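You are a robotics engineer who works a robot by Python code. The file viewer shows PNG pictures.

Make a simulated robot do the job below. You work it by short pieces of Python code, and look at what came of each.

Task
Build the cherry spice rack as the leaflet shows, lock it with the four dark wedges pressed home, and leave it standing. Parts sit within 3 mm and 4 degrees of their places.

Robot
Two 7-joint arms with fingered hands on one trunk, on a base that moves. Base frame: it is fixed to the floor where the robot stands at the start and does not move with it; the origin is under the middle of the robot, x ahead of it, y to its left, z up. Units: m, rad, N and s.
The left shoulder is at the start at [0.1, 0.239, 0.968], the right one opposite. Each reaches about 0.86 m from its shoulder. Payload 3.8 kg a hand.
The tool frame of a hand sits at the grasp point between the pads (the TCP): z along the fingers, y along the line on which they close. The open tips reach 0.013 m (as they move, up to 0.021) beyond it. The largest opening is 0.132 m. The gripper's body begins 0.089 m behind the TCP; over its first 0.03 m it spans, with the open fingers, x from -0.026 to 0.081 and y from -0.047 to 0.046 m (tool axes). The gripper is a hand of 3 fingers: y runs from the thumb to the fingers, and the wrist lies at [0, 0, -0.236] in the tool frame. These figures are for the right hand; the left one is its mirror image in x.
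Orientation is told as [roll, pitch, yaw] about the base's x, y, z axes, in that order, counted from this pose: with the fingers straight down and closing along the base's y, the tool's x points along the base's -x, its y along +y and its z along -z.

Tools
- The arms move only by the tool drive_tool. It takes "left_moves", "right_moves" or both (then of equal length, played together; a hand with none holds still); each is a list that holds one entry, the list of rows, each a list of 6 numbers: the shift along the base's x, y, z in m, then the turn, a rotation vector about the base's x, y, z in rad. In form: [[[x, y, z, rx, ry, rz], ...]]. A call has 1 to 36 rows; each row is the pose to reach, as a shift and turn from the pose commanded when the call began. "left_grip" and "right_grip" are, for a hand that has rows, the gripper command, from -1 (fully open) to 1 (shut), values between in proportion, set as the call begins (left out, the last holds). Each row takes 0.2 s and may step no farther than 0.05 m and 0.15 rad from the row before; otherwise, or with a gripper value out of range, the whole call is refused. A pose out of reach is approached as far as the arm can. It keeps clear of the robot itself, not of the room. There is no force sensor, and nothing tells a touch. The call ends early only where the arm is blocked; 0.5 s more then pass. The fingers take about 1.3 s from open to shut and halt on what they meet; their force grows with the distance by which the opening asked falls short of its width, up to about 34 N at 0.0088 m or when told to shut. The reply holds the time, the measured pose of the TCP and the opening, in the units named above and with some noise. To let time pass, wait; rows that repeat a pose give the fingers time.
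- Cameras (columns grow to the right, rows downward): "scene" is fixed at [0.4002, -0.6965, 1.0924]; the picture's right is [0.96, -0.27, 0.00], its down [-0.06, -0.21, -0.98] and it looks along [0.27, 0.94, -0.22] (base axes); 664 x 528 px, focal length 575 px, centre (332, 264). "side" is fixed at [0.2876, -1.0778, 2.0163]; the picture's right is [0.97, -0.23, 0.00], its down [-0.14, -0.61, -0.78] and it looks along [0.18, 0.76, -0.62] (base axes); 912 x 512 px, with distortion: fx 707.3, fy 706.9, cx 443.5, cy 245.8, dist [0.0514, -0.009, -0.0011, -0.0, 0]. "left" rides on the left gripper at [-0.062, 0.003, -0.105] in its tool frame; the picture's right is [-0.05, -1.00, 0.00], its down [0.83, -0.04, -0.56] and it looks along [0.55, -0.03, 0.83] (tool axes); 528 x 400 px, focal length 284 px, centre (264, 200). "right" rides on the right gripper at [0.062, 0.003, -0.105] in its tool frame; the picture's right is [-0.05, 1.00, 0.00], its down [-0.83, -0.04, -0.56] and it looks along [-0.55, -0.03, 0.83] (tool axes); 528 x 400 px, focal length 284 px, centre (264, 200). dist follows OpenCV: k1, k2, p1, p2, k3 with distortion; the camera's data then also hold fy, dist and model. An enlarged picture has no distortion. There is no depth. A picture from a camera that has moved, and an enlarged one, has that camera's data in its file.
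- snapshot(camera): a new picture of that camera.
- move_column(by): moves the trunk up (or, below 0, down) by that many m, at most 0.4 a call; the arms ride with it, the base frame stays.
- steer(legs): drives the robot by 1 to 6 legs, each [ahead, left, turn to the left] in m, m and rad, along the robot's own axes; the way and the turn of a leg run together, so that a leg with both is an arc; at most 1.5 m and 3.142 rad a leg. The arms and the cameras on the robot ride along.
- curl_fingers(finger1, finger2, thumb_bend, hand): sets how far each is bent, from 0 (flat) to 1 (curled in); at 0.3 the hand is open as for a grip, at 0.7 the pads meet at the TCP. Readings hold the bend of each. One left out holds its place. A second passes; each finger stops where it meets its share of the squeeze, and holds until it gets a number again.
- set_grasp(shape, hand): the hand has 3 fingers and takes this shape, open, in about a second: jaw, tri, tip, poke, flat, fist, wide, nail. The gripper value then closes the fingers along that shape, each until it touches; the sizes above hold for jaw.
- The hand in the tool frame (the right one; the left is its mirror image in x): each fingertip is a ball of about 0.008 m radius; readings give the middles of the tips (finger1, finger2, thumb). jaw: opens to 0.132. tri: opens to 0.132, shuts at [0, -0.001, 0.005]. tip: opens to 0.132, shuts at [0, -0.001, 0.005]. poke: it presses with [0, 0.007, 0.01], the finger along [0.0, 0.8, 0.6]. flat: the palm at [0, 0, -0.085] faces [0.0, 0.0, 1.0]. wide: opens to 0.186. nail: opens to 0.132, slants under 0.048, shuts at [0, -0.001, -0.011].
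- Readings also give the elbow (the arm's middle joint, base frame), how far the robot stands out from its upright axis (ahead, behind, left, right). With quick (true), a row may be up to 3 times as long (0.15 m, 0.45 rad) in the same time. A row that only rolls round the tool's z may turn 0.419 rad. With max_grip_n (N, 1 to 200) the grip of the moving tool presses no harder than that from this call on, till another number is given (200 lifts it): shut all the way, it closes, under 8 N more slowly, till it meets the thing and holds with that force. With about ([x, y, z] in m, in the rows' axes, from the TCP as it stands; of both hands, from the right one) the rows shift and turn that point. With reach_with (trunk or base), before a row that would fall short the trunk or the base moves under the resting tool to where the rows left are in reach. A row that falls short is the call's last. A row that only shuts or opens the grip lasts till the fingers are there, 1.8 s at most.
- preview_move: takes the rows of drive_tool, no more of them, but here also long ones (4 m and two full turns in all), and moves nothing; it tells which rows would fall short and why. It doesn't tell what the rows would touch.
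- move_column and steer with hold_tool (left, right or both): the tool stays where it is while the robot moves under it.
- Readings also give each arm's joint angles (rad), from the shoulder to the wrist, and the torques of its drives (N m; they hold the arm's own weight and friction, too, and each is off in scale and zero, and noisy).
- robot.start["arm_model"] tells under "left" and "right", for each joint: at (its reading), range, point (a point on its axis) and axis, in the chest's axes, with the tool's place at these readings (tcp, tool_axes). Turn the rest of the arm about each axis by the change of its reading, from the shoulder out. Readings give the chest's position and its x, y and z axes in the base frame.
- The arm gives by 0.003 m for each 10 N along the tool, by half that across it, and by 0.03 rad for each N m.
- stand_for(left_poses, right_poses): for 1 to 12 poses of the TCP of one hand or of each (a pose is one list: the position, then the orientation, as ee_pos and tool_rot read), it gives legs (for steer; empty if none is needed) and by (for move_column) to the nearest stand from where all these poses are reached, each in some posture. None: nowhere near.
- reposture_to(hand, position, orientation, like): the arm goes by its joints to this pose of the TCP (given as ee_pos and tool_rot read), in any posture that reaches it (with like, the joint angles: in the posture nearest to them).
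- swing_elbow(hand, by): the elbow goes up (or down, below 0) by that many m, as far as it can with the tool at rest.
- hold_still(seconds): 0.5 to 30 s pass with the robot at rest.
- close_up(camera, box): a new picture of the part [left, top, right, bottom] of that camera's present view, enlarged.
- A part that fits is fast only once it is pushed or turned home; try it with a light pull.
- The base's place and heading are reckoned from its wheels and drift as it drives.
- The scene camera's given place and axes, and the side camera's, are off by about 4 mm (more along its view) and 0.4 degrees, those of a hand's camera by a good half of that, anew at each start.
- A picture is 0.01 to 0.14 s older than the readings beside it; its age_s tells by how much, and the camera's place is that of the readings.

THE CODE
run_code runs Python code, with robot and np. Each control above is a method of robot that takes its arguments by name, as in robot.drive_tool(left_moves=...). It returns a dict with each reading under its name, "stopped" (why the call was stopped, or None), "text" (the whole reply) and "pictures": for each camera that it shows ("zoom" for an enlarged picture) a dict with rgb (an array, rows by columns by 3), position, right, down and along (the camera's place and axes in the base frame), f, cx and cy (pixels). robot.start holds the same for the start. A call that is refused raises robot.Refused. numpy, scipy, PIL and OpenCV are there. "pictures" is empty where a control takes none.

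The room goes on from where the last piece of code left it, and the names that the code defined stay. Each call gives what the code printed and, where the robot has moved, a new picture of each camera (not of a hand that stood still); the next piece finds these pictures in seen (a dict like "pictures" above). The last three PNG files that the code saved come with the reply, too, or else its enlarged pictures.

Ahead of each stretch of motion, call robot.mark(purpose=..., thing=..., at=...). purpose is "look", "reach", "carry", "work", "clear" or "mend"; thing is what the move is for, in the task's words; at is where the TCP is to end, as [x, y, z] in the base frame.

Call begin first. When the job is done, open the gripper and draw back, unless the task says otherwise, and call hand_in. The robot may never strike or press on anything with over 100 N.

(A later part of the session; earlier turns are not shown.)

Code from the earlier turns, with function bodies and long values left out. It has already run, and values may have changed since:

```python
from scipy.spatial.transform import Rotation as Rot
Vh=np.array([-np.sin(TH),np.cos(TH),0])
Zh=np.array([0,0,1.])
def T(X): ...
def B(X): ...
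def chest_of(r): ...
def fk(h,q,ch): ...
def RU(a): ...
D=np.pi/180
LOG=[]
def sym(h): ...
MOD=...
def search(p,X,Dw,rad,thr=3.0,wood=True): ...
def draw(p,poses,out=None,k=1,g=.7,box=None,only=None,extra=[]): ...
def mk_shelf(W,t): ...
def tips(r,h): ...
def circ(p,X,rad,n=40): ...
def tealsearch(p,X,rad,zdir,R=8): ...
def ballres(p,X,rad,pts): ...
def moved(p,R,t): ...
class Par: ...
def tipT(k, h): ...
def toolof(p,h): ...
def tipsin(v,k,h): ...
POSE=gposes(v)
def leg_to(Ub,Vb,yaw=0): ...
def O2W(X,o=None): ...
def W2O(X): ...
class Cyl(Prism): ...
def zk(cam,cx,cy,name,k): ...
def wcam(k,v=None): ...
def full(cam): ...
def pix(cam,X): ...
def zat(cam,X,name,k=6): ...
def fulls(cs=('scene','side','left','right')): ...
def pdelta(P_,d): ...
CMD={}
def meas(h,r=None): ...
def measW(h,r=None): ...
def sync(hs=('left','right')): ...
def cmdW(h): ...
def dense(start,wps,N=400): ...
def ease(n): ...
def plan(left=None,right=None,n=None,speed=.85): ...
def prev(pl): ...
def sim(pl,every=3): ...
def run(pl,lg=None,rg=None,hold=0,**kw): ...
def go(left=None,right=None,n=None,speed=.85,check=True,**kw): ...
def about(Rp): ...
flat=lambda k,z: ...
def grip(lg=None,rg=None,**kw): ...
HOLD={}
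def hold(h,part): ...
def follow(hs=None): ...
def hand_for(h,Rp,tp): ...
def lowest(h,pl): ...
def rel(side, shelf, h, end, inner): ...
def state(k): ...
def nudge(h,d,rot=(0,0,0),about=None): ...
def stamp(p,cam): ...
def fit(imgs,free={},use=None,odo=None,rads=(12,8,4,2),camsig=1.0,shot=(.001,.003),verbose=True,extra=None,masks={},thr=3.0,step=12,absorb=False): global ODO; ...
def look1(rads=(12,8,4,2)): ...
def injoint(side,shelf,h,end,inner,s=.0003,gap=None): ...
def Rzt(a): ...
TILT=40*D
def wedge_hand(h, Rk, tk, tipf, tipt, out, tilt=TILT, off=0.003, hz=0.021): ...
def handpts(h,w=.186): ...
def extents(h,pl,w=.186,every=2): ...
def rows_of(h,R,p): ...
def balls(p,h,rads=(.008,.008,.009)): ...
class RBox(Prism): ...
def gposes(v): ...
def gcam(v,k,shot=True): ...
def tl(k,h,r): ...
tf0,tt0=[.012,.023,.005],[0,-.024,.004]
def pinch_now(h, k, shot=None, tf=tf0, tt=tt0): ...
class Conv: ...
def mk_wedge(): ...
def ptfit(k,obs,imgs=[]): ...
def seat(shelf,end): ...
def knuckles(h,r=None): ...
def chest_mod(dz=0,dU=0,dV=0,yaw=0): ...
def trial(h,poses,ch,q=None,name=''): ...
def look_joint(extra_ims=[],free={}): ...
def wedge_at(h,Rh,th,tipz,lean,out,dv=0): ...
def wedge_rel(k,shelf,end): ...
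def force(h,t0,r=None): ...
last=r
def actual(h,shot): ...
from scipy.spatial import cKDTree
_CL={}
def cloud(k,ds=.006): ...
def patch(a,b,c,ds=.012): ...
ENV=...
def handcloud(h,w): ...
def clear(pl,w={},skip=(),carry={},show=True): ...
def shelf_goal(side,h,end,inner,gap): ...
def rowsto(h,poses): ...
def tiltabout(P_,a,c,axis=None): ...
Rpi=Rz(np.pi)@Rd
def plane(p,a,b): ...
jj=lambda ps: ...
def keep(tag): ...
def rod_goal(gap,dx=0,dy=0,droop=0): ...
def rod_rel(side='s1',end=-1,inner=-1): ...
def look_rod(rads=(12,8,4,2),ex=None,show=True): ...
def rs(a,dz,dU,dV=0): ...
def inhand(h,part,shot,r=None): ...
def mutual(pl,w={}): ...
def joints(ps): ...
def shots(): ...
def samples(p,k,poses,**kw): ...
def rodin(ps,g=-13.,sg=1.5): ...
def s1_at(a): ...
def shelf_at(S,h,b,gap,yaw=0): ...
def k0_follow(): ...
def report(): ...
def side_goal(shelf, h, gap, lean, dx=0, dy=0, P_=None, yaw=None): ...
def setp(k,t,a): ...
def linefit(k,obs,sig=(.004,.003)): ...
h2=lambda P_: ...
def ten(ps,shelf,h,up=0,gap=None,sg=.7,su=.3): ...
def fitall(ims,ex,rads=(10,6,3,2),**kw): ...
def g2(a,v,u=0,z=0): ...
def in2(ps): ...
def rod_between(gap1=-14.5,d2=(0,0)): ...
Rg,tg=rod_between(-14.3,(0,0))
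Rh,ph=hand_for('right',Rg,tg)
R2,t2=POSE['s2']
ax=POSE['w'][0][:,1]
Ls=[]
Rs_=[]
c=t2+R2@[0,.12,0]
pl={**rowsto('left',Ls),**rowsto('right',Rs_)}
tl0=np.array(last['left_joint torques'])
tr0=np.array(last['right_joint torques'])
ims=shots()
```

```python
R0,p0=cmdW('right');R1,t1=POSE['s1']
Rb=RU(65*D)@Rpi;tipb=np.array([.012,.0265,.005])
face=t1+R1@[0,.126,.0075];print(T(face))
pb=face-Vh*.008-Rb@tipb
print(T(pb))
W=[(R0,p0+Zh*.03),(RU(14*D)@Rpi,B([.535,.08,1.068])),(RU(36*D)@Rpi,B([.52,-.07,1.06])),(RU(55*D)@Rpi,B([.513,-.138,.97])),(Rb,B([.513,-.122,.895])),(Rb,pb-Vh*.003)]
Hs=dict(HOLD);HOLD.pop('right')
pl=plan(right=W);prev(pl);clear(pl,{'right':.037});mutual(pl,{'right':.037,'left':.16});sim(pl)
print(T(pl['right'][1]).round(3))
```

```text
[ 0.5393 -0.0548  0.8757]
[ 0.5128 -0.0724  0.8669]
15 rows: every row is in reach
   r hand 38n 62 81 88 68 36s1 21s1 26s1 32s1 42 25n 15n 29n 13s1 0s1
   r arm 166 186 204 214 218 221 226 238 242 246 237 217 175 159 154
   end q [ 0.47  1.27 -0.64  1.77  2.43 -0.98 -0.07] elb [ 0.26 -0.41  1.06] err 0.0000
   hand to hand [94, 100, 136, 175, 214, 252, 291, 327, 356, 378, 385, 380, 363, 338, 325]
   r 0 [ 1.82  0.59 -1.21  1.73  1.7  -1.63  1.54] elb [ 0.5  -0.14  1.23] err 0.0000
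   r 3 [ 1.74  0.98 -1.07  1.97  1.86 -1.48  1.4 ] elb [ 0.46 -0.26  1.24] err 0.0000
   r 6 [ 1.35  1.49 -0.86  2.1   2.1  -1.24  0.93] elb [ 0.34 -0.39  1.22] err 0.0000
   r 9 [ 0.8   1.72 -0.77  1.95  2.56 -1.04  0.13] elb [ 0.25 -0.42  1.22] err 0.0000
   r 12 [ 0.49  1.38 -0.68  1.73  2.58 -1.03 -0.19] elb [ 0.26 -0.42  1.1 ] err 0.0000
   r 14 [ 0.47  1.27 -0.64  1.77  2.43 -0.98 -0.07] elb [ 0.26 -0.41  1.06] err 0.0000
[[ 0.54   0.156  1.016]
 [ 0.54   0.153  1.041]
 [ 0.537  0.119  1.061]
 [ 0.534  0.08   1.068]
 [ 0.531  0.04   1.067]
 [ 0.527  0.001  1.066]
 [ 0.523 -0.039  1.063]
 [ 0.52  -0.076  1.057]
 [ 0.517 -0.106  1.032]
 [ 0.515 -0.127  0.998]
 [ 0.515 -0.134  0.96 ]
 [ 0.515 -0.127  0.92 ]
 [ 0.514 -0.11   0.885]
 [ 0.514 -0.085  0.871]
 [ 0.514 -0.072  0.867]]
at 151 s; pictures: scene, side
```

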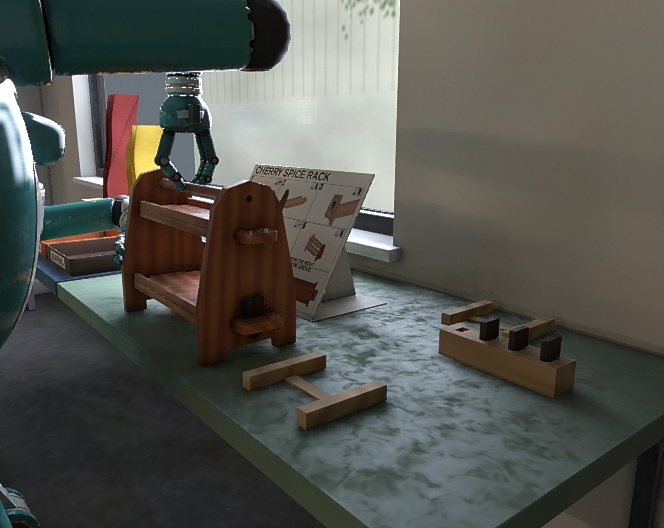

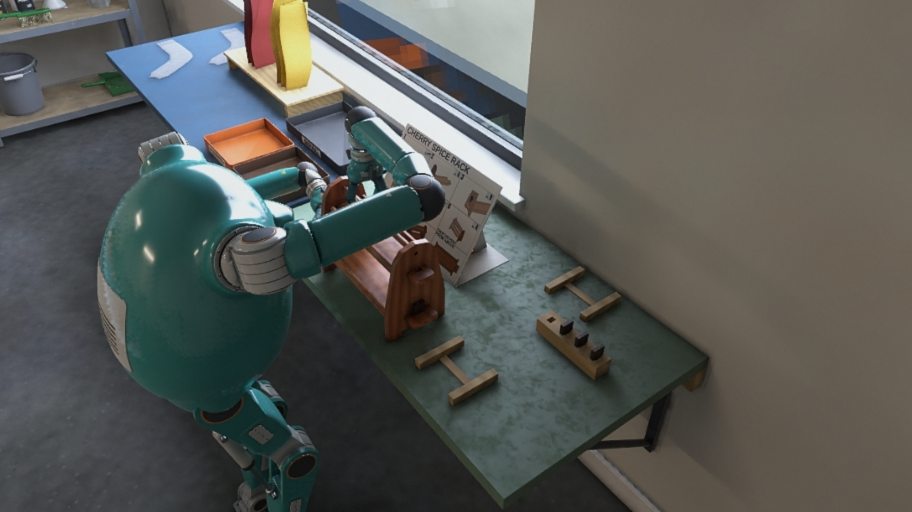

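```python
face=t1+R1@[0,.132,.0075];pb=face-Vh*.008-Rb@tipb
W=[(R0,p0+Zh*.03),(RU(14*D)@Rpi,B([.535,.08,1.072])),(RU(36*D)@Rpi,B([.52,-.075,1.066])),(RU(55*D)@Rpi,B([.513,-.146,.972])),(Rb,B([.513,-.132,.895])),(Rb,pb-Vh*.012+Zh*.001),(Rb,pb-Vh*.002)]
pl=plan(right=W,n=17);prev(pl);clear(pl,{'right':.037})
robot.mark(purpose='clear',thing='rod',at=list(map(float,W2O(p0+Zh*.03))))
grip(rg=.6)
robot.mark(purpose='reach',thing='first side, to back it',at=list(map(float,pl['right'][1][-1])))
r=run(pl);print(r['right_fingertips'])
fulls();ims=shots();fitall(ims,in2);rod_rel('s2',1,1);inhand('right','s1','r1')
draw(wcam('sa'),POSE,'o3.png',1.4,.7);draw(wcam('r1'),POSE,'o2.png',1.4,.7)
```

```text
17 rows: every row is in reach
   r hand 36n 59 80 91 85 55 31s1 25s1 35s1 39s1 54 40 26n 26n 32n 11s1 0s1
   r arm 165 184 202 215 220 224 227 234 247 251 254 253 235 204 171 162 154
   end q [ 0.47  1.28 -0.63  1.79  2.43 -0.97 -0.06] elb [ 0.26 -0.41  1.07] err 0.0000
t 151.8 stopped None
  l T [0.5378 0.2808 0.8593] w 0.1583 q [ 0.34  0.62 -0.09  1.6  -1.2   1.41  0.14] elb [0.24  0.546 0.908]
  r T [0.5409 0.1575 1.0005] w 0.0376 q [ 1.77  0.57 -1.19  1.73  1.66 -1.64  1.55] elb [ 0.499 -0.14   1.212]
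   right [[0.0119, 0.0262, 0.0056], [-0.0114, 0.0264, 0.005], [-0.0001, -0.0278, 0.0041]] [0.59, 0.59, 0.58]
t 155.6 stopped None
  l T [0.5378 0.2808 0.8593] w 0.1585 q [ 0.34  0.62 -0.09  1.6  -1.2   1.41  0.14] elb [0.239 0.547 0.907]
  r T [ 0.5142 -0.0707  0.8731] w 0.0377 q [ 0.5   1.3  -0.68  1.79  2.46 -0.95 -0.08] elb [ 0.264 -0.408  1.072]
   right lag mm [ 0.5 -0.1  0.3] deg [ -0.06  61.31 -29.16]
[[0.0119, 0.0262, 0.0056], [-0.0114, 0.0264, 0.005], [-0.0001, -0.0278, 0.0041]]
  s2 moved [-0.35 -1.1  -0.61] [-0.03 -0.02 -0.09] sd [0.5 0.6 0.5] [0.11 0.07 0.18]
  rod moved [ 0.17  1.14 -0.94] [-0.31  0.   -0.05] sd [0.5 1.2 0.6] [0.19 1.15 0.14]
  n moved [-0.28  1.64 -0.23] [-0.08  0.14  0.04] sd [0.4 0.5 0.4] [0.05 0.13 0.05]
  s1 moved [-0.16 -0.28 -0.18] [-0.66  0.06 -0.04] sd [0.5 0.5 0.4] [0.08 0.06 0.09]
  w moved [-0.23  0.18 -0.34] [-0.07  0.01  0.04] sd [0.4 0.5 0.4] [0.04 0.09 0.05]
  in/found/all r1:s1 24/28/44 r1:n 25/27/29 r1:w 19/22/29 l1:s2 54/58/63 l1:n 9/10/10 l1:w 21/22/23 sc:s2 8/8/75 sc:s1 10/10/43 sc:n 4/5/29 sd:s2 47/49/77 sd:s1 23/23/34 sd:n 7/7/21 sd:w 31/35/35 sa:s2 7/11/27 sa:s1 66/66/142 sa:n 4/5/51 sa:w 45/47/56 dr:s2 58/60/89 dr:rod 32/32/33 dr:s1 48/54/59 dr:n 30/32/36 dr:w 11/20/21 da:s1 76/80/118 da:n 49/53/70 da:w 21/26/63
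  cam {'right': [-1.2, -0.9, -0.1, 0.3, -0.1, -0.7], 'left[': [0.3, 0.8, -0.0, -0.3, -0.3, 0.6], 'scene': [0.3, 0.2, -0.0, -0.1, 0.1, -0.0], 'side': [0.1, 0.1, -0.0, -0.2, 0.2, 0.1]}
  tips in s2 [array([-89.2,  98.3,  -5.9]), array([-85.9, 121.7,   0.7]), array([ 87.1, 110.3,  -1.6])] hand z in part [-0.004 -0.221  0.975] hand x [-0.005  0.975  0.221]
  peg tip vs hole: across -0.28 up -0.14 gap -14.00 mm; axis across 0.15 up -0.13 deg
   s1 [ 0.5392 -0.0456  0.7496] [ 0.21  0.04 -0.06]
   w [0.5394 0.1114 0.8075] [ 0.2   0.11 -0.05]
   n [0.5394 0.1112 0.9429] [ 0.25  0.12 -0.03]
   s2 [0.5399 0.2779 0.751 ] [ 0.2  0.  -0.1]
  s1:
  tenon end vs slot: across 0.05  up -0.19  gap -54.75 mm; turn about U,V,Z [0.04 0.09 0.03]
  tenon end vs slot: across 0.09  up 0.05  gap -55.08 mm; turn about U,V,Z [-0.02  0.07  0.01]
  s2: upper, lower
  tenon end vs slot: across -0.42  up -0.08  gap -46.36 mm; turn about U,V,Z [0.05 0.12 0.07]
  tenon end vs slot: across -0.36  up -0.23  gap -46.05 mm; turn about U,V,Z [-0.01  0.11  0.06]
  peg tip vs hole: across 0.35 up -1.06 gap -7.50 mm; axis across 0.10 up -0.12 deg
  tips in s1 [array([ -0.5, 131.3,  17.3]), array([ -0.2, 110.4,  27.8]), array([-54.4, 121. ,  23.8])] hand z in part [-0.001 -0.428 -0.904] hand x [-0.001  0.904 -0.428]
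at 156 s; pictures: scene, right, side, o3.png, o2.png
```

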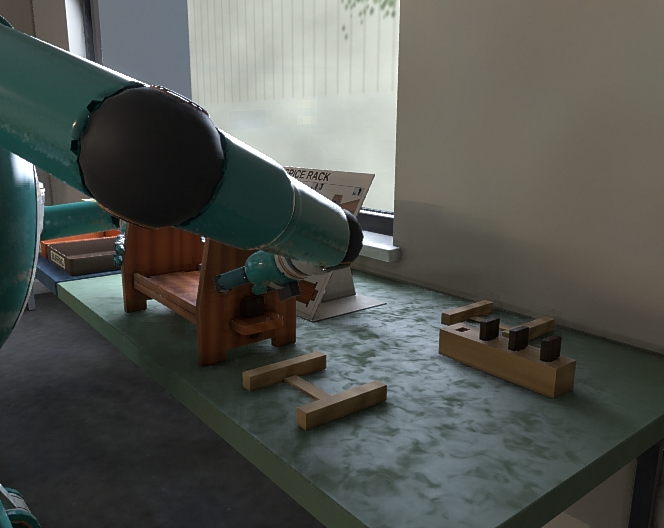

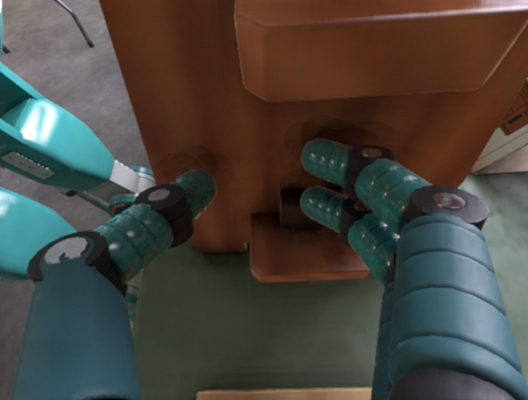

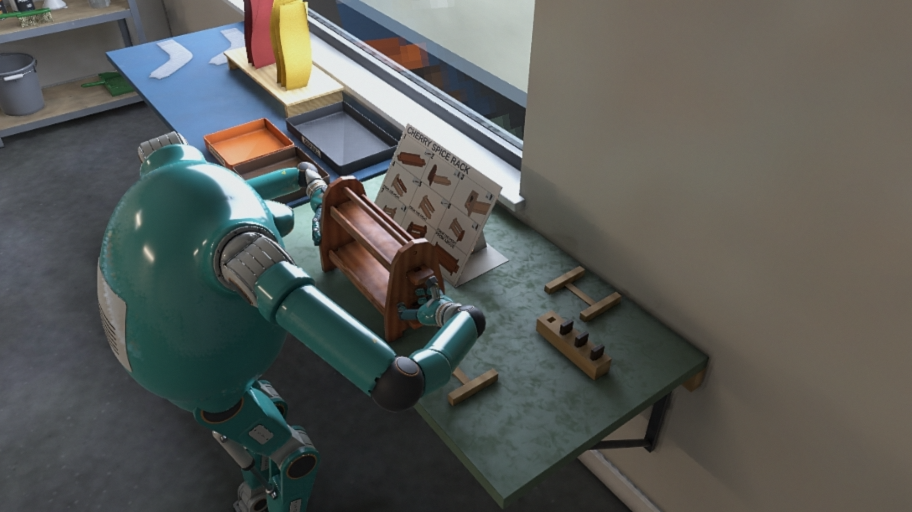

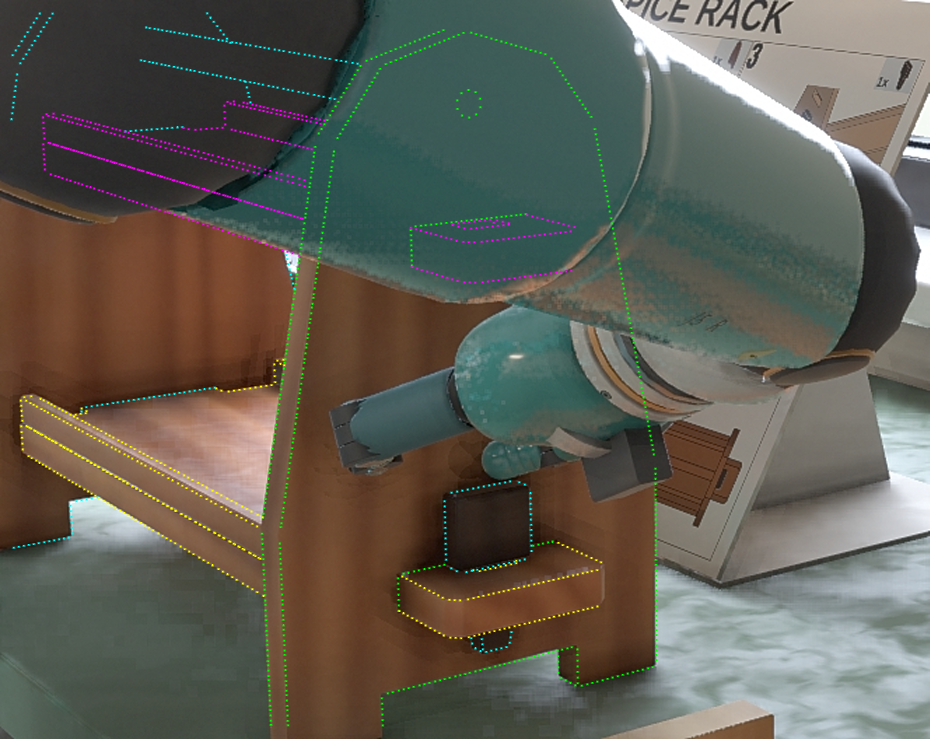

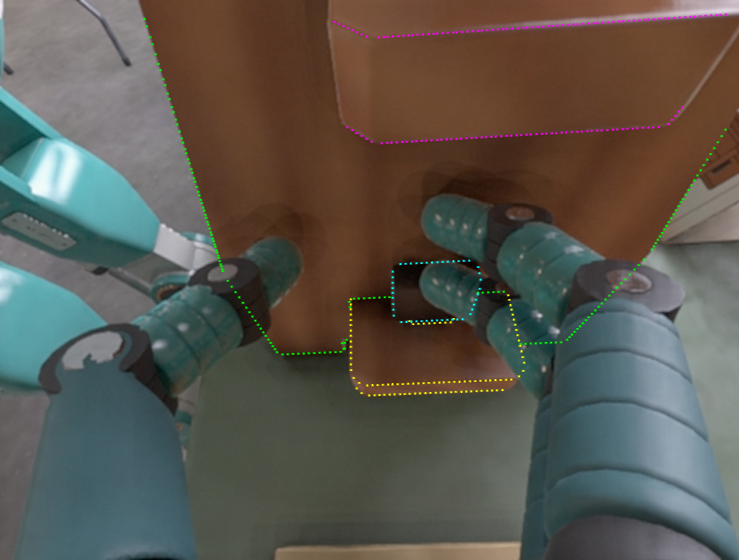

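```python
print(last['text'][:2500])
print(CMD['right'][0].round(3));print(meas('right')[0].round(3));print(fk('right',last['right_joint angles'],chest_of(last))[1].round(3))
```

```text
time_s: 155.6
left_ee_pos: [0.3874, 0.4669, 0.8593]
left_tool_rot: [-0.018, 1.343, 1.956]
left_grip_width: 0.1585
left_shape: wide
left_bend: [0.16, 0.19, 0.04]
left_fingertips: [[-0.012, 0.0891, -0.005], [0.0123, 0.0857, -0.0037], [-0.0003, -0.0872, -0.0041]]
left_joint angles: [0.342, 0.618, -0.091, 1.597, -1.196, 1.412, 0.136]
left_joint torques: [11.72, 5.31, 5.63, 6.13, 2.59, -0.37, 0.18]
left_elbow: [0.0087, 0.5964, 0.9069]
right_ee_pos: [0.5016, 0.1336, 0.8731]
right_tool_rot: [-0.003, 1.133, -1.168]
right_grip_width: 0.0377
right_shape: wide
right_bend: [0.59, 0.59, 0.58]
right_fingertips: [[0.0119, 0.0262, 0.0056], [-0.0114, 0.0264, 0.005], [-0.0001, -0.0278, 0.0041]]
right_joint angles: [0.499, 1.295, -0.684, 1.791, 2.461, -0.953, -0.079]
right_joint torques: [7.65, 9.31, 3.74, 1.86, 0.68, -0.18, -0.12]
right_elbow: [0.4009, -0.2742, 1.0717]
right joints allow a turn about the tool's z of: [3.316, -3.316]
trunk travel left (down, up): [-0.466, 0.016]
robot x, y, heading: [0.0789, 0.1713, 0.4]
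stands out: [0.499, 0.28, 0.49, 0.607]
chest position: [0.075, 0.1705, 1.171]
chest axes: [[0.9017, 0.3855, -0.1958], [-0.3931, 0.9195, -0.0001], [0.18, 0.0771, 0.9806]]
[[-0.167  0.919 -0.358]
 [ 0.388  0.395  0.833]
 [ 0.906  0.    -0.423]]
[[ 0.792  0.501 -0.348]
 [ 0.502 -0.213  0.838]
 [ 0.346 -0.839 -0.421]]
[[-0.167  0.918 -0.359]
 [ 0.392  0.396  0.831]
 [ 0.905 -0.002 -0.426]]
at 156 s; pictures: none, as the robot has not moved
```

```python
import types,builtins
used={}
def names(co):
    s=set(co.co_names)
    for k in co.co_consts:
        if isinstance(k,types.CodeType):s|=names(k)
    return s
import dis
def gl(co):
    s={i.argval for i in dis.get_instructions(co) if i.opname=='LOAD_GLOBAL'}
    for k in co.co_consts:
        if isinstance(k,types.CodeType):s|=gl(k)
    return s
for n_,f in list(globals().items()):
    if isinstance(f,types.FunctionType) and f.__globals__ is globals():
        for g_ in gl(f.__code__):
            if g_ in globals() and not callable(globals()[g_]) and not isinstance(globals()[g_],types.ModuleType):used.setdefault(g_,[]).append(n_)
for k_,v_ in sorted(used.items()):print(k_,v_[:6])
```

```text
ALL ['fitall']
AM ['fk_chest', 'ik', 'sols']
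C ['ZC', 'wcam', 'pinch_now', 'actual']
CAMOF ['res', 'res2', 'ZC', 'zk', 'tipsin']
CH0 ['chest_at']
CMD ['sync', 'cmdW', 'plan', 'rows_of', 'run', 'mutual']
CREEP ['keep']
D ['fit', '_fit', 'run', 'rel', 'state', 'nudge']
ED ['res2']
ENV ['clear']
FULL ['full', 'pix', 'fit', '_fit']
GP ['gposes']
H1 ['mk_side', 'look1', 'look_joint', 'look2', 'jj', 'joints']
H2 ['mk_side', 'look2', 'jj', 'look_rod', 'joints', 'report']
HH ['mk_side', 'rod_goal', 'rod_rel', 'look_rod', 'rodin', 'rod_between']
HOLD ['hold', 'follow', 'hand_for', 'lowest', 'clear', 'mutual']
KS ['gposes']
LASTSH ['stamp', 'fit']
LOG ['brief']
MOD ['visible', 'samples', '_samples', 'lowest', 'cloud']
MOUNT ['toolof']
OBS ['add', 'res']
ODO ['leg_to', 'O2W', 'W2O', 'stamp', 'fit', '_fit']
P ['loc']
POSE ['fit', '_fit', 'hold', 'follow', 'rel', 'state']
R ['rs']
R0 ['R_of', 'rpy_of']
RT ['T', 'B', 'pdelta', 'about', 'rel', 'state']
R_CAL ['tipsin']
Rs_up ['rel', 'state', 'injoint', 'shelf_goal', 'rod_goal', 'shelf_at']
S1_0 ['s1_at']
SH ['stamp', 'wcam', 'fit', '_fit']
SIG ['res']
TH ['chest_at', 'leg_to']
Uh ['rayplaneU', 'RU', 'look1', 'tiltabout', 'rs']
Vh ['RV', 'look1', 'look_joint', 'look2', 'look_rod', 'rs']
WH ['mk_wedge']
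Z ['zoom', 'tri', 'onz', 'crop', 'res', 'res2']
Zh ['vline', 'look1', 'look_joint', 'look2', 'look_rod', 'rs']
_CL ['cloud']
_G ['gimg']
a0 ['s1_at']
ax2 ['g2']
axU ['s1_at', 'shelf_at']
cams ['unpack', 'res']
keys ['unpack']
last ['f', 'leg_to', 'meas', 'sim', 'balls', 'knuckles']
m ['g2']
p ['rs']
piv ['rs']
robot ['zoom', 'undist', 'full', 'prev', 'run', 'grip']
sl2 ['look2']
tipW ['tipsin']
zt ['lowest']
at 156 s; pictures: none, as the robot has not moved
```

```python
R0=np.diag([-1.,1.,-1.])
print((T(Rot.from_matrix(meas('right')[0]@CMD['right'][0].T).as_rotvec())/D).round(2),(T(Rot.from_matrix(meas('left')[0]@CMD['left'][0].T).as_rotvec())/D).round(2))
Ls=[];Rr_s=[]
for dl,dz,dr in[(-1.5,0,1.5),(-4,0,2.2),(-6.5,0,2.2),(-8.8,-.3,2.4),(-10.5,-.9,3.6),(-12,-1.3,5)]:
    Ls.append(nudge('left',[-.2,dl,dz],[dz*.12,0,0]));Rr_s.append(nudge('right',[0,dr,0]))
pl={**rowsto('left',Ls),**rowsto('right',Rr_s)}
tl0=np.array(last['left_joint torques']);tr0=np.array(last['right_joint torques'])
prev(pl)
robot.mark(purpose='work',thing='second side, pressed home on the tenons and the rod',at=list(map(float,pl['left'][1][-1])))
r=run(pl);force('left',tl0);force('right',tr0);print(r['right_fingertips'],r['left_fingertips'])
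POSE['s2']=(POSE['s2'][0],POSE['s2'][1]-Vh*.0088-Zh*.001)
fulls();ims=shots();fitall([k for k in ims if k!='sc'],in2);rod_rel('s2',1,1);inhand('right','s1','r1')
draw(wcam('dr'),POSE,'o3.png',1.2,.7);draw(wcam('l1'),POSE,'o2.png',1.4,.7);draw(wcam('sd'),POSE,'o1.png',1.2,.7)
```

```text
[-0.08  0.07 -0.04] [-0.06 -0.09  0.2 ]
6 rows: every row is in reach
t 157.3 stopped None
  l T [0.5391 0.2725 0.8587] w 0.1587 q [ 0.35  0.61 -0.1   1.61 -1.21  1.4   0.14] elb [0.241 0.545 0.904]
  r T [ 0.5145 -0.069   0.8723] w 0.0379 q [ 0.5   1.29 -0.68  1.8   2.46 -0.94 -0.07] elb [ 0.264 -0.408  1.074]
   left lag mm [0.9 5.7 0.5] deg [ 0.27 -0.04 -0.02]
   right lag mm [ 0.8 -3.4 -0.5] deg [-0.2  -0.03 -0.65]
  force by left hand ~ [ 0.9 -9.4  0. ]
  force by right hand ~ [-0.2  8.9 -1.1]
[[0.0119, 0.0253, 0.0051], [-0.0114, 0.0264, 0.005], [-0.0001, -0.0278, 0.0041]] [[-0.012, 0.0891, -0.005], [0.0123, 0.0857, -0.0037], [-0.0003, -0.0872, -0.0041]]
  s2 moved [-0.1   0.25 -0.05] [-0.27  0.04 -0.  ] sd [0.5 0.6 0.5] [0.12 0.07 0.19]
  rod moved [-0.21  1.31 -0.12] [-0.06 -0.    0.18] sd [1.  1.2 1.4] [0.53 1.15 0.36]
  n moved [ 0.25  0.81 -0.51] [-0.2   0.01 -0.02] sd [0.4 0.5 0.4] [0.05 0.13 0.05]
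  s1 moved [ 0.17 -0.03  0.07] [-0.25  0.03 -0.03] sd [0.5 0.5 0.4] [0.08 0.06 0.09]
  w moved [ 0.19  0.18 -0.48] [-0.2   0.01 -0.02] sd [0.4 0.5 0.4] [0.04 0.09 0.05]
  in/found/all r1:s1 26/26/45 r1:n 26/27/29 r1:w 19/22/29 l1:s2 53/63/67 l1:n 14/20/21 l1:w 26/29/33 sd:s2 56/56/76 sd:s1 27/28/37 sd:n 3/6/21 sd:w 31/34/34 sa:s2 11/13/30 sa:s1 64/66/143 sa:n 4/5/50 sa:w 52/53/56 dr:s2 56/58/80 dr:rod 22/22/22 dr:s1 53/58/66 dr:n 31/35/42 dr:w 10/19/22 da:s1 75/80/118 da:n 48/52/70 da:w 23/29/62
  cam {'right': [-0.9, 0.9, -0.1, 0.1, -0.1, -0.7], 'left[': [-0.6, 1.3, -1.3, -1.6, -1.3, 1.8], 'scene': [0.4, 0.1, -0.1, -0.1, 0.2, -0.0], 'side': [0.1, 0.0, -0.0, -0.1, 0.3, 0.1]}
  tips in s2 [array([-89. ,  98.5,  -5.7]), array([-85.8, 121.9,   1.1]), array([ 87.2, 110.4,  -1.1])] hand z in part [-0.005 -0.227  0.974] hand x [-0.005  0.974  0.227]
  peg tip vs hole: across -0.27 up -0.20 gap -13.74 mm; axis across -0.06 up 0.06 deg
   s1 [ 0.5393 -0.0456  0.7497] [-0.04  0.07 -0.09]
   w [0.5396 0.1116 0.807 ] [-0.01  0.11 -0.06]
   n [0.5396 0.112  0.9423] [ 0.05  0.14 -0.05]
   s2 [0.5398 0.2693 0.7499] [-0.06  0.04 -0.11]
  s1:
  tenon end vs slot: across -0.02  up -0.25  gap -54.76 mm; turn about U,V,Z [0.08 0.07 0.04]
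  tenon end vs slot: across 0.04  up 0.02  gap -55.13 mm; turn about U,V,Z [0.03 0.05 0.02]
  s2: upper, lower
  tenon end vs slot: across -0.15  up -0.09  gap -54.83 mm; turn about U,V,Z [0.11 0.1  0.06]
  tenon end vs slot: across -0.06  up -0.20  gap -54.52 mm; turn about U,V,Z [0.05 0.08 0.04]
  peg tip vs hole: across -0.45 up -0.29 gap -16.23 mm; axis across -0.08 up 0.09 deg
  tips in s1 [array([  0. , 131.1,  17.1]), array([  1.1, 110. ,  27.1]), array([-53.1, 120.5,  22.7])] hand z in part [ 0.008 -0.426 -0.905] hand x [ 0.001  0.905 -0.427]
at 157 s; pictures: scene, left, side, o3.png, o2.png, o1.png
```

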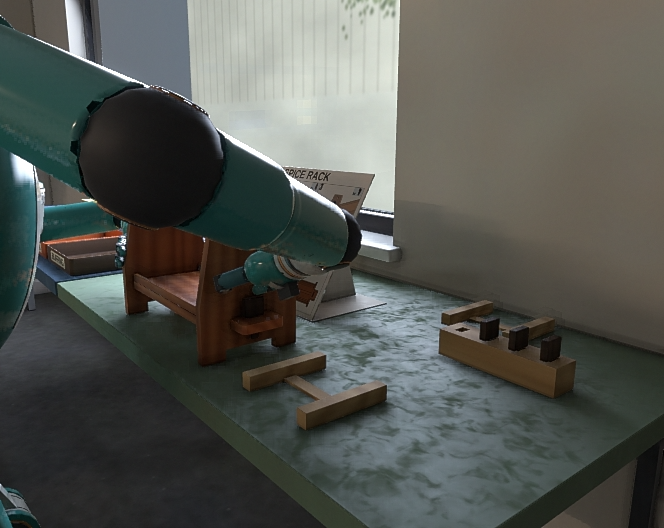

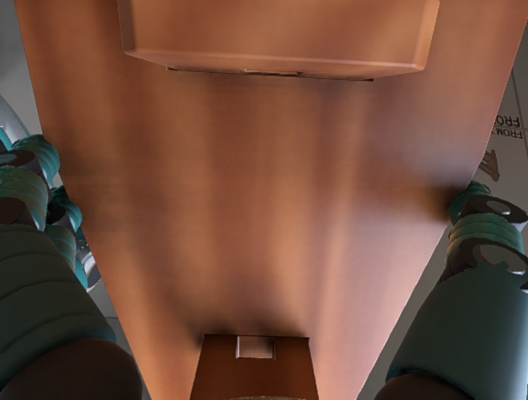

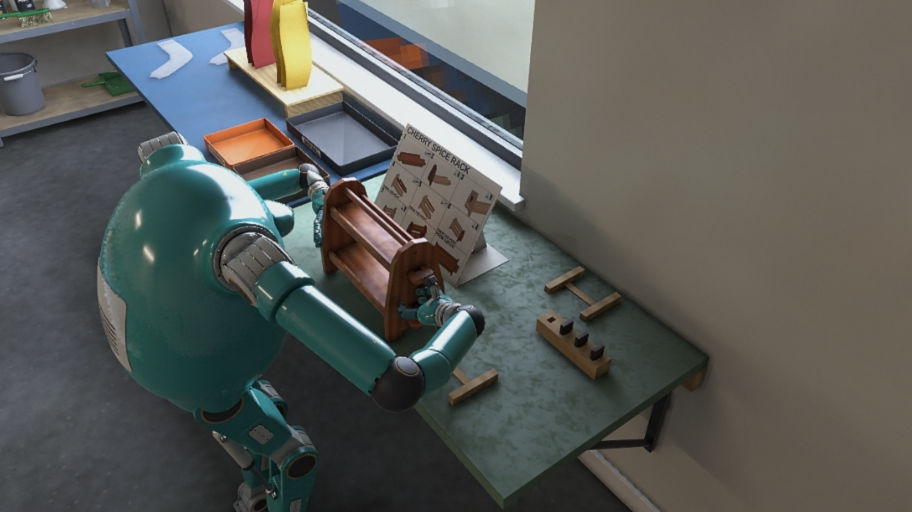

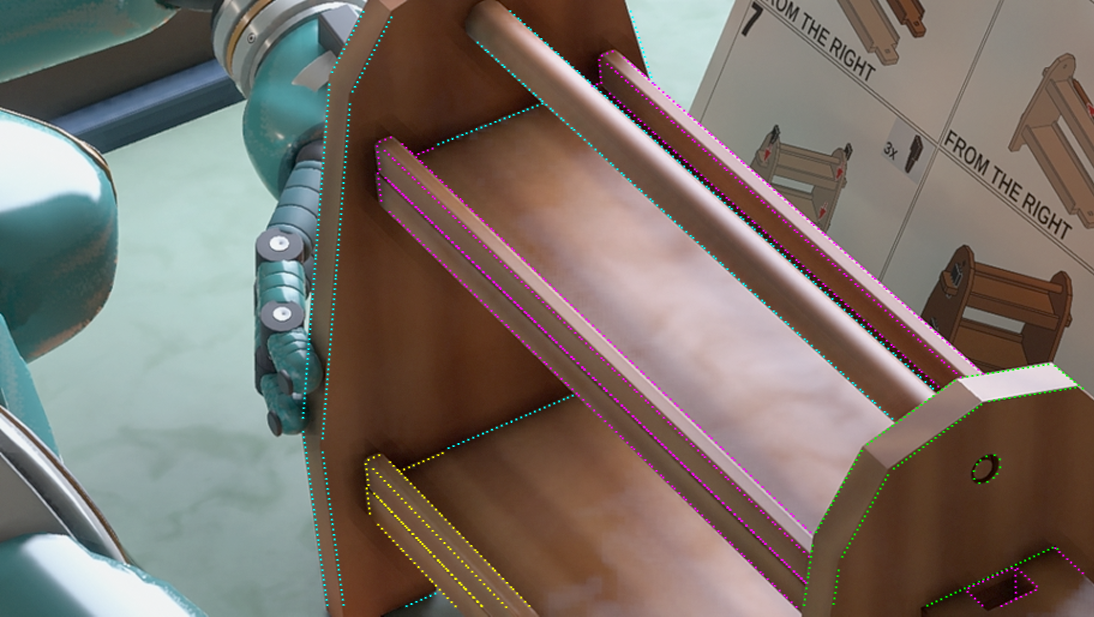

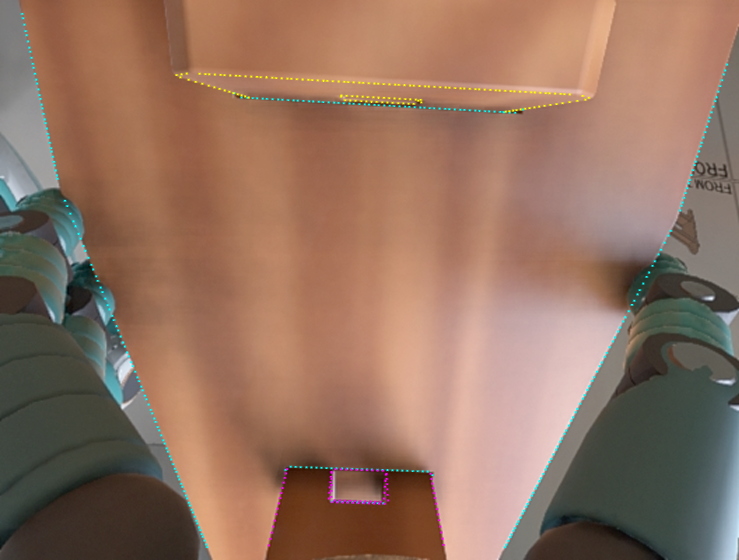

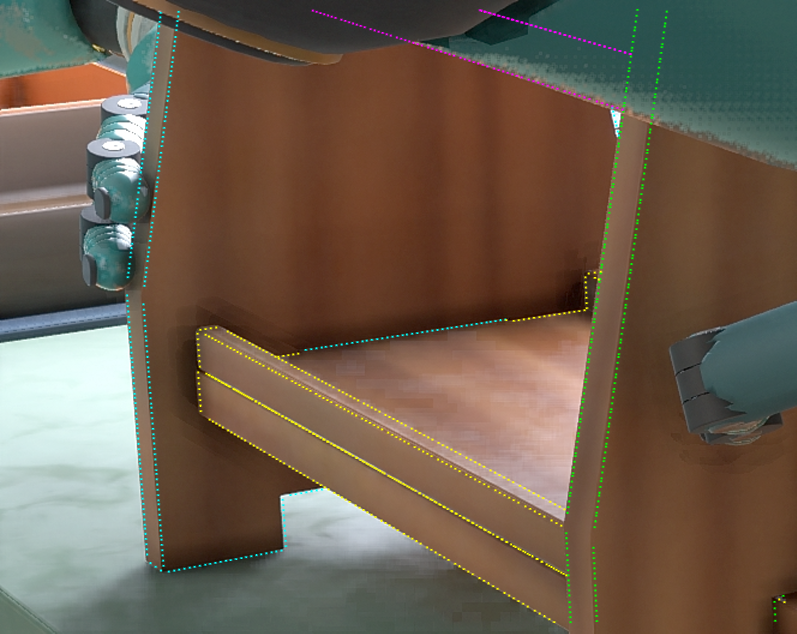

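```python
for h in('left','right'):
    for j in robot.start['arm_model'][h]['joints'] if 'joints' in robot.start['arm_model'][h] else [robot.start['arm_model'][h]]:print(j)
print(tf0,tt0,TILT,list(ENV))
for k in POSE:state(k)
```

```text
{'at': [1.27043, 2.43177, -0.31852, 2.05757, -0.7484, 1.63555, -1.1226], 'range': [[-1.15192, 2.96706], [-0.40143, 2.56563], [-2.56563, 2.56563], [0.03491, 2.51327], [-2.86234, 2.86234], [-2.00713, 2.00713], [-3.00197, 3.00197]], 'point': [[0.02, 0.1739, 0.0], [0.0395, 0.2387, 0.0137], [-0.0097, 0.3124, 0.0525], [-0.1085, 0.4819, 0.1678], [-0.0468, 0.4595, 0.2428], [0.0968, 0.372, 0.3553], [0.1275, 0.372, 0.3097]], 'axis': [[0.0, -0.9553, -0.2955], [0.2959, -0.2823, 0.9126], [0.5082, -0.7624, -0.4006], [0.6755, 0.6414, -0.3638], [-0.7099, 0.4324, -0.5559], [0.3594, 0.9012, 0.2421], [-0.5585, -0.0001, 0.8295]], 'slides': [False, False, False, False, False, False, False], 'tcp': [0.2288, 0.372, 0.1592], 'tool_axes': [[-0.8295, -0.0001, -0.5585], [-0.0001, 1.0, 0.0], [0.5585, 0.0001, -0.8295]]}
{'at': [2.60874, 0.7676, -0.9718, 1.65318, 2.16054, -2.0101, 0.12863], 'range': [[-1.15192, 2.96706], [-0.40143, 2.56563], [-2.56563, 2.56563], [0.03491, 2.51327], [-2.86234, 2.86234], [-2.00713, 2.00713], [-3.00197, 3.00197]], 'point': [[0.02, -0.1739, 0.0], [0.0304, -0.2317, 0.0363], [0.0742, -0.2514, 0.1202], [0.1678, -0.2711, 0.3267], [0.1487, -0.1895, 0.3808], [0.0814, -0.0079, 0.4393], [0.1121, -0.0079, 0.3937]], 'axis': [[0.0, -0.9553, 0.2955], [0.8614, -0.1501, -0.4853], [0.4534, -0.2035, 0.8678], [-0.8405, -0.4215, 0.3404], [-0.3328, 0.8975, 0.2894], [0.8228, 0.1264, 0.5542], [0.5586, 0.0008, -0.8295]], 'slides': [False, False, False, False, False, False, False], 'tcp': [0.2134, -0.0077, 0.2433], 'tool_axes': [[-0.8295, 0.0019, -0.5586], [0.0011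, 1.0, 0.0017], [0.5586, 0.0008, -0.8295]]}
[0.012, 0.023, 0.005] [0, -0.024, 0.004] 0.6981317007977318 ['leaflet', 'wall', 'table', 'rest1', 'trays']
   s1 [ 0.5393 -0.0456  0.7497] [-0.04  0.07 -0.09]
   s2 [0.5398 0.2693 0.7499] [-0.06  0.04 -0.11]
   w [0.5396 0.1116 0.807 ] [-0.01  0.11 -0.06]
   n [0.5396 0.112  0.9423] [ 0.05  0.14 -0.05]
   blk [ 0.7978 -0.3327  0.75  ] [0. 0. 0.]
   rod [0.5394 0.1133 0.9949] [ 0.03 -0.06 -0.03]
   k1 [ 0.7982 -0.3075  0.7921] [ 0.83 -0.59  0.22]
   k2 [ 0.7984 -0.3574  0.7919] [0.39 0.05 0.3 ]
   k3 [ 0.7981 -0.4078  0.7922] [0.45 0.02 0.35]
   k0 [ 0.5394 -0.0602  0.8145] [-0.01  0.11 -0.06]
at 157 s; pictures: none, as the robot has not moved
```

```python
def hcloud2(h,tf,tt,fo):
    # pinch finger tip tf, thumb tip tt, the other finger's tip fo
    sx=1 if h=='right' else -1;P_=[];nm=[]
    for tip,sg,name in((tf,1,'f'),(fo,1,'o'),(tt,-1,'t')):
        tip=np.array(tip,float);y=abs(tip[1]);x=tip[0]
        j2=tip+[0,sg*(.013 if y<.05 else .004),-.017];j1=np.array([x,sg*(.050 if sg>0 else .042)+sg*max(0,y-.03)*.4,-.038]);j0=np.array([x,sg*.03,-.085])
        for a,b,r0,r1 in((tip,j2,.0082,.011),(j2,j1,.011,.0125),(j1,j0,.0125,.0125)):
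            for u in np.linspace(0,1,5):P_.append(np.r_[a+(b-a)*u,r0+(r1-r0)*u]);nm.append(name+('tip' if u==0 and r0<.009 else ''))
    for q in [[0,yy,z,.028] for yy in(-.02,0,.02) for z in(-.112,-.135)]+[[0,0,z,.034] for z in(-.16,-.19,-.215)]+[[-sx*.036,0,-.115,.014],[-sx*.036,0,-.135,.014]]:P_.append(q);nm.append('palm')
    for yy in(-.013,.002,.017):
        for x,z in((.069,-.1),(.075,-.11),(.081,-.119),(.048,-.089),(.058,-.094)):P_.append([sx*x,yy,z,.001]);nm.append('cam')
    return np.array(P_),np.array(nm)
def treeof(keys,ds=.003):
    out=[];nm=[]
    for k in keys:
        _CL.pop((k,id(MOD[k])),None);c=cloud(k,ds)@POSE[k][0].T+POSE[k][1];_CL.pop((k,id(MOD[k])),None);out.append(c);nm+=[k]*len(c)
    return cKDTree(np.vstack(out)),np.array(nm)
TR=treeof(['s1','s2','n','w','rod'])
def hclear(h,R,p,tf,tt,fo,TR):
    hc,nm=hcloud2(h,tf,tt,fo);d,j=TR[0].query(hc[:,:3]@R.T+p);d=d-hc[:,3];o={}
    for n_ in np.unique(nm):i=np.where(nm==n_)[0];a=i[d[i].argmin()];o[n_]='%d%s'%(round(d[a]*1e3),TR[1][j[a]])
    return ' '.join('%s:%s'%a for a in o.items())
def tips_for(h,cam_in):
    sx=(1 if h=='right' else -1)*(1 if cam_in else -1)
    return [sx*.012,.024,.005],[0,-.025,.004],[-sx*.012,.05,.004]
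for shelf,tl in(('w',(30,40,50,60)),('n',(0,10,15,20,30))):
  Rk,tk=seat(shelf,1)
  for cam_in in(True,False):
    tf,tt,fo=tips_for('left',cam_in)
    for tilt in tl:
        for up in(.041,.003):
            Rq,pq=wedge_hand('left',Rk,tk+Zh*up,tf,tt,1,tilt*D,off=.003,hz=.022)
            print(shelf,'cam in' if cam_in else 'cam out',tilt,up,hclear('left',Rq,pq,tf,tt,fo,TR))
```

```text
w cam in 30 0.041 cam:5s2 f:3s2 ftip:2s2 o:21n otip:28s2 palm:12n t:0n ttip:1s2
w cam in 30 0.003 cam:1n f:4s2 ftip:2s2 o:9w otip:6w palm:1n t:2s2 ttip:1s2
w cam in 40 0.041 cam:23n f:4s2 ftip:2s2 o:27s2 otip:25s2 palm:20n t:3s2 ttip:1s2
w cam in 40 0.003 cam:1n f:4s2 ftip:2s2 o:5w otip:3w palm:18n t:3s2 ttip:1s2
w cam in 50 0.041 cam:23n f:4s2 ftip:2s2 o:24s2 otip:21s2 palm:31n t:3s2 ttip:1s2
w cam in 50 0.003 cam:9n f:5s2 ftip:2s2 o:3w otip:2w palm:35n t:4s2 ttip:1s2
w cam in 60 0.041 cam:30n f:5s2 ftip:2s2 o:20s2 otip:17s2 palm:43n t:4s2 ttip:1s2
w cam in 60 0.003 cam:27n f:5s2 ftip:2s2 o:1w otip:1w palm:52n t:4s2 ttip:1s2
w cam out 30 0.041 cam:58n f:3s2 ftip:1s2 o:21n otip:27s2 palm:12n t:0n ttip:2s2
w cam out 30 0.003 cam:70n f:4s2 ftip:1s2 o:9w otip:6w palm:-5n t:2s2 ttip:2s2
w cam out 40 0.041 cam:69n f:4s2 ftip:1s2 o:27s2 otip:25s2 palm:20n t:3s2 ttip:2s2
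w cam out 40 0.003 cam:87n f:4s2 ftip:1s2 o:5w otip:3w palm:10n t:3s2 ttip:2s2
w cam out 50 0.041 cam:80n f:4s2 ftip:1s2 o:24s2 otip:21s2 palm:31n t:3s2 ttip:2s2
w cam out 50 0.003 cam:86w f:5s2 ftip:1s2 o:3w otip:2w palm:29n t:3s2 ttip:2s2
w cam out 60 0.041 cam:91n f:5s2 ftip:1s2 o:20s2 otip:17s2 palm:43n t:4s2 ttip:2s2
w cam out 60 0.003 cam:80w f:5s2 ftip:1s2 o:1w otip:1w palm:46n t:4s2 ttip:2s2
n cam in 0 0.041 cam:85s2 f:2s2 ftip:2s2 o:32s2 otip:32s2 palm:80s2 t:1s2 ttip:2s2
n cam in 0 0.003 cam:49s2 f:2s2 ftip:2s2 o:28n otip:25n palm:43s2 t:-5s2 ttip:2s2
n cam in 10 0.041 cam:89s2 f:3s2 ftip:2s2 o:32s2 otip:31s2 palm:82s2 t:1s2 ttip:2s2
n cam in 10 0.003 cam:51s2 f:2s2 ftip:2s2 o:24n otip:21n palm:47s2 t:-1s2 ttip:2s2
n cam in 15 0.041 cam:91s2 f:3s2 ftip:2s2 o:32s2 otip:31s2 palm:83s2 t:2s2 ttip:2s2
n cam in 15 0.003 cam:54s2 f:3s2 ftip:2s2 o:22n otip:19n palm:50s2 t:0s2 ttip:2s2
n cam in 20 0.041 cam:92s2 f:3s2 ftip:2s2 o:31s2 otip:30s2 palm:84s2 t:2s2 ttip:2s2
n cam in 20 0.003 cam:54s2 f:3s2 ftip:2s2 o:20n otip:17n palm:53s2 t:2s2 ttip:2s2
n cam in 30 0.041 cam:94s2 f:4s2 ftip:2s2 o:30s2 otip:28s2 palm:87s2 t:3s2 ttip:2s2
n cam in 30 0.003 cam:57s2 f:4s2 ftip:2s2 o:16n otip:14n palm:61s2 t:2s2 ttip:2s2
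n cam out 0 0.041 cam:104s2 f:2s2 ftip:2s2 o:32s2 otip:32s2 palm:80s2 t:1s2 ttip:2s2
n cam out 0 0.003 cam:77s2 f:2s2 ftip:2s2 o:28n otip:25n palm:43s2 t:-5s2 ttip:2s2
n cam out 10 0.041 cam:107s2 f:3s2 ftip:2s2 o:32s2 otip:31s2 palm:82s2 t:1s2 ttip:2s2
n cam out 10 0.003 cam:84s2 f:3s2 ftip:2s2 o:24n otip:21n palm:47s2 t:-1s2 ttip:2s2
n cam out 15 0.041 cam:108s2 f:3s2 ftip:2s2 o:32s2 otip:31s2 palm:83s2 t:2s2 ttip:2s2
n cam out 15 0.003 cam:88s2 f:3s2 ftip:2s2 o:22n otip:19n palm:50s2 t:0s2 ttip:2s2
n cam out 20 0.041 cam:109s2 f:3s2 ftip:2s2 o:31s2 otip:30s2 palm:84s2 t:2s2 ttip:2s2
n cam out 20 0.003 cam:92s2 f:3s2 ftip:2s2 o:20n otip:17n palm:53s2 t:2s2 ttip:2s2
n cam out 30 0.041 cam:111s2 f:4s2 ftip:2s2 o:29s2 otip:28s2 palm:87s2 t:3s2 ttip:2s2
n cam out 30 0.003 cam:99s2 f:4s2 ftip:2s2 o:16n otip:14n palm:61s2 t:2s2 ttip:2s2
at 157 s; pictures: none, as the robot has not moved
```

```python
print(len(LOG),type(LOG[0]))
for r_ in LOG:
    if isinstance(r_,dict) and 'right_bend' in r_ and 55<r_['time_s']<110:
        print(r_['time_s'],T(np.array(r_['right_ee_pos'])).round(4),r_['right_bend'],r_['right_fingertips'],r_['right_shape'],np.round(r_['right_joint angles'],2))
```

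```text
87 <class 'dict'>
56.6 [ 0.7022 -0.338   0.8592] [0.32, 0.32, 0.32] [[0.0119, 0.0711, 0.0042], [-0.0118, 0.0711, 0.0051], [-0.0002, -0.0723, 0.0036]] wide [ 1.74  1.02 -1.84  1.35  1.71 -1.21  0.65]
56.8 [ 0.7021 -0.338   0.8593] [0.32, 0.32, 0.32] [[0.0119, 0.0711, 0.0042], [-0.0118, 0.0711, 0.0051], [-0.0002, -0.0723, 0.0036]] wide [ 1.74  1.02 -1.84  1.35  1.71 -1.21  0.65]
58.2 [ 0.7019 -0.338   0.8591] [0.32, 0.32, 0.32] [[0.0119, 0.0711, 0.0042], [-0.0118, 0.0711, 0.0051], [-0.0002, -0.0723, 0.0036]] wide [ 1.74  1.02 -1.84  1.35  1.71 -1.21  0.65]
62.1 [ 0.7019 -0.338   0.8594] [0.32, 0.32, 0.32] [[0.0119, 0.0711, 0.0042], [-0.0118, 0.0711, 0.0051], [-0.0002, -0.0723, 0.0036]] wide [ 1.74  1.02 -1.84  1.35  1.71 -1.21  0.65]
64.1 [ 0.6965 -0.2028  0.8586] [0.32, 0.32, 0.32] [[0.0119, 0.0711, 0.0042], [-0.0118, 0.0711, 0.0051], [-0.0002, -0.0723, 0.0036]] wide [ 1.74  1.02 -1.84  1.35  1.71 -1.21  0.65]
65.5 [ 0.7023 -0.2075  0.7684] [0.36, 0.36, 0.37] [[0.0118, 0.0646, 0.0046], [-0.0126, 0.0646, 0.0043], [0.0005, -0.065, 0.0041]] wide [ 1.61  0.84 -1.91  1.17  1.6  -1.14  0.71]
66.8 [ 0.7025 -0.2078  0.7681] [0.42, 0.42, 0.41] [[0.0121, 0.0541, 0.0053], [-0.0122, 0.0537, 0.0058], [0.0, -0.0566, 0.0043]] wide [ 1.61  0.84 -1.91  1.17  1.6  -1.14  0.71]
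71.9 [0.5422 0.2256 0.9186] [0.43, 0.42, 0.43] [[0.0123, 0.0538, 0.0043], [-0.0122, 0.0537, 0.0058], [0.0, -0.0566, 0.0043]] wide [ 2.06 -0.03 -1.72  1.03  1.9  -1.66  1.39]
72.9 [0.5425 0.2178 0.9227] [0.43, 0.42, 0.43] [[0.0123, 0.0538, 0.0043], [-0.0122, 0.0537, 0.0058], [0.0, -0.0566, 0.0043]] wide [ 2.06 -0.03 -1.73  1.01  1.9  -1.7   1.39]
73.7 [0.5442 0.211  0.9248] [0.43, 0.42, 0.43] [[0.0123, 0.0538, 0.0043], [-0.0122, 0.0537, 0.0058], [0.0, -0.0566, 0.0043]] wide [ 2.06 -0.   -1.72  1.05  1.9  -1.69  1.4 ]
76.1 [0.5417 0.1586 0.9302] [0.43, 0.42, 0.43] [[0.0123, 0.0538, 0.0043], [-0.0122, 0.0537, 0.0058], [0.0, -0.0566, 0.0043]] wide [ 2.08  0.18 -1.75  1.31  1.91 -1.64  1.46]
77.6 [0.5415 0.1615 0.9289] [0.43, 0.42, 0.43] [[0.0123, 0.0538, 0.0043], [-0.0122, 0.0537, 0.0058], [0.0, -0.0566, 0.0043]] wide [ 2.07  0.16 -1.74  1.29  1.9  -1.65  1.45]
79.4 [0.5413 0.1592 0.9191] [0.43, 0.42, 0.43] [[0.0123, 0.0538, 0.0043], [-0.0122, 0.0537, 0.0058], [0.0, -0.0566, 0.0043]] wide [ 2.06  0.1  -1.78  1.24  1.89 -1.69  1.45]
81.2 [0.5419 0.1574 0.9178] [0.25, 0.25, 0.24] [[0.0122, 0.0792, 0.0007], [-0.012, 0.079, 0.0017], [-0.0001, -0.0809, 0.0011]] wide [ 2.06  0.1  -1.78  1.24  1.89 -1.69  1.45]
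85.7 [ 0.6641 -0.4296  0.9303] [0.25, 0.25, 0.24] [[0.0122, 0.0792, 0.0007], [-0.012, 0.079, 0.0017], [-0.0001, -0.0809, 0.0011]] wide [ 1.59  1.38 -1.66  0.98  1.94 -1.35  0.41]
87.1 [ 0.6644 -0.431   0.931 ] [0.25, 0.25, 0.24] [[0.0122, 0.0792, 0.0007], [-0.012, 0.079, 0.0017], [-0.0001, -0.0809, 0.0011]] wide [ 1.59  1.38 -1.66  0.98  1.94 -1.34  0.41]
87.8 [ 0.6644 -0.431   0.9305] [0.25, 0.25, 0.24] [[0.0122, 0.0792, 0.0007], [-0.012, 0.079, 0.0017], [-0.0001, -0.0809, 0.0011]] wide [ 1.59  1.38 -1.66  0.98  1.94 -1.34  0.41]
88.6 [ 0.6644 -0.4311  0.9305] [0.25, 0.25, 0.24] [[0.0122, 0.0792, 0.0007], [-0.012, 0.079, 0.0017], [-0.0001, -0.0809, 0.0011]] wide [ 1.59  1.38 -1.66  0.98  1.94 -1.34  0.41]
89.9 [ 0.6647 -0.4309  0.9309] [0.25, 0.25, 0.24] [[0.0122, 0.0792, 0.0007], [-0.012, 0.079, 0.0017], [-0.0001, -0.0809, 0.0011]] wide [ 1.59  1.38 -1.66  0.98  1.94 -1.34  0.41]
93.6 [ 0.6647 -0.4308  0.9308] [0.25, 0.25, 0.24] [[0.0122, 0.0792, 0.0007], [-0.012, 0.079, 0.0017], [-0.0001, -0.0809, 0.0011]] wide [ 1.59  1.38 -1.66  0.98  1.94 -1.34  0.42]
95.4 [ 0.6647 -0.4307  0.9308] [0.25, 0.25, 0.24] [[0.0122, 0.0792, 0.0007], [-0.012, 0.079, 0.0017], [-0.0001, -0.0809, 0.0011]] wide [ 1.59  1.38 -1.66  0.98  1.94 -1.34  0.41]
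96.1 [ 0.6647 -0.4303  0.9308] [0.25, 0.25, 0.24] [[0.0122, 0.0792, 0.0007], [-0.012, 0.079, 0.0017], [-0.0001, -0.0809, 0.0011]] wide [ 1.59  1.38 -1.66  0.98  1.94 -1.34  0.41]
96.8 [ 0.6647 -0.4307  0.9306] [0.25, 0.25, 0.24] [[0.0122, 0.0792, 0.0007], [-0.012, 0.079, 0.0017], [-0.0001, -0.0809, 0.0011]] wide [ 1.59  1.38 -1.66  0.98  1.94 -1.34  0.41]
101.4 [ 0.9355 -0.1987  0.932 ] [0.25, 0.25, 0.24] [[0.0122, 0.0792, 0.0007], [-0.012, 0.079, 0.0017], [-0.0001, -0.0809, 0.0011]] wide [ 1.59  1.38 -1.66  0.98  1.94 -1.34  0.41]
103.6 [ 0.955  -0.1453  0.8034] [0.25, 0.25, 0.24] [[0.0122, 0.0792, 0.0007], [-0.012, 0.079, 0.0017], [-0.0001, -0.0809, 0.0011]] wide [ 1.37  1.02 -1.58  0.6   1.95 -1.22  0.3 ]
104.7 [ 0.9585 -0.1472  0.7831] [0.25, 0.25, 0.24] [[0.0122, 0.0792, 0.0007], [-0.012, 0.079, 0.0017], [-0.0001, -0.0809, 0.0011]] wide [ 1.34  0.94 -1.56  0.44  1.96 -1.22  0.22]
105.8 [ 0.9592 -0.1467  0.7841] [0.34, 0.31, 0.3] [[0.0118, 0.0672, 0.0048], [-0.0122, 0.0727, 0.0047], [-0.0001, -0.0741, 0.0028]] wide [ 1.34  0.94 -1.56  0.44  1.96 -1.22  0.22]
109.7 [ 0.7467 -0.0792  1.2079] [0.35, 0.32, 0.31] [[0.0123, 0.066, 0.0056], [-0.0124, 0.0715, 0.0056], [0.0001, -0.0711, 0.0053]] wide [ 0.42  1.36  0.24  1.47  2.76 -1.5   0.42]
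at 157 s; pictures: none, as the robot has not moved
```

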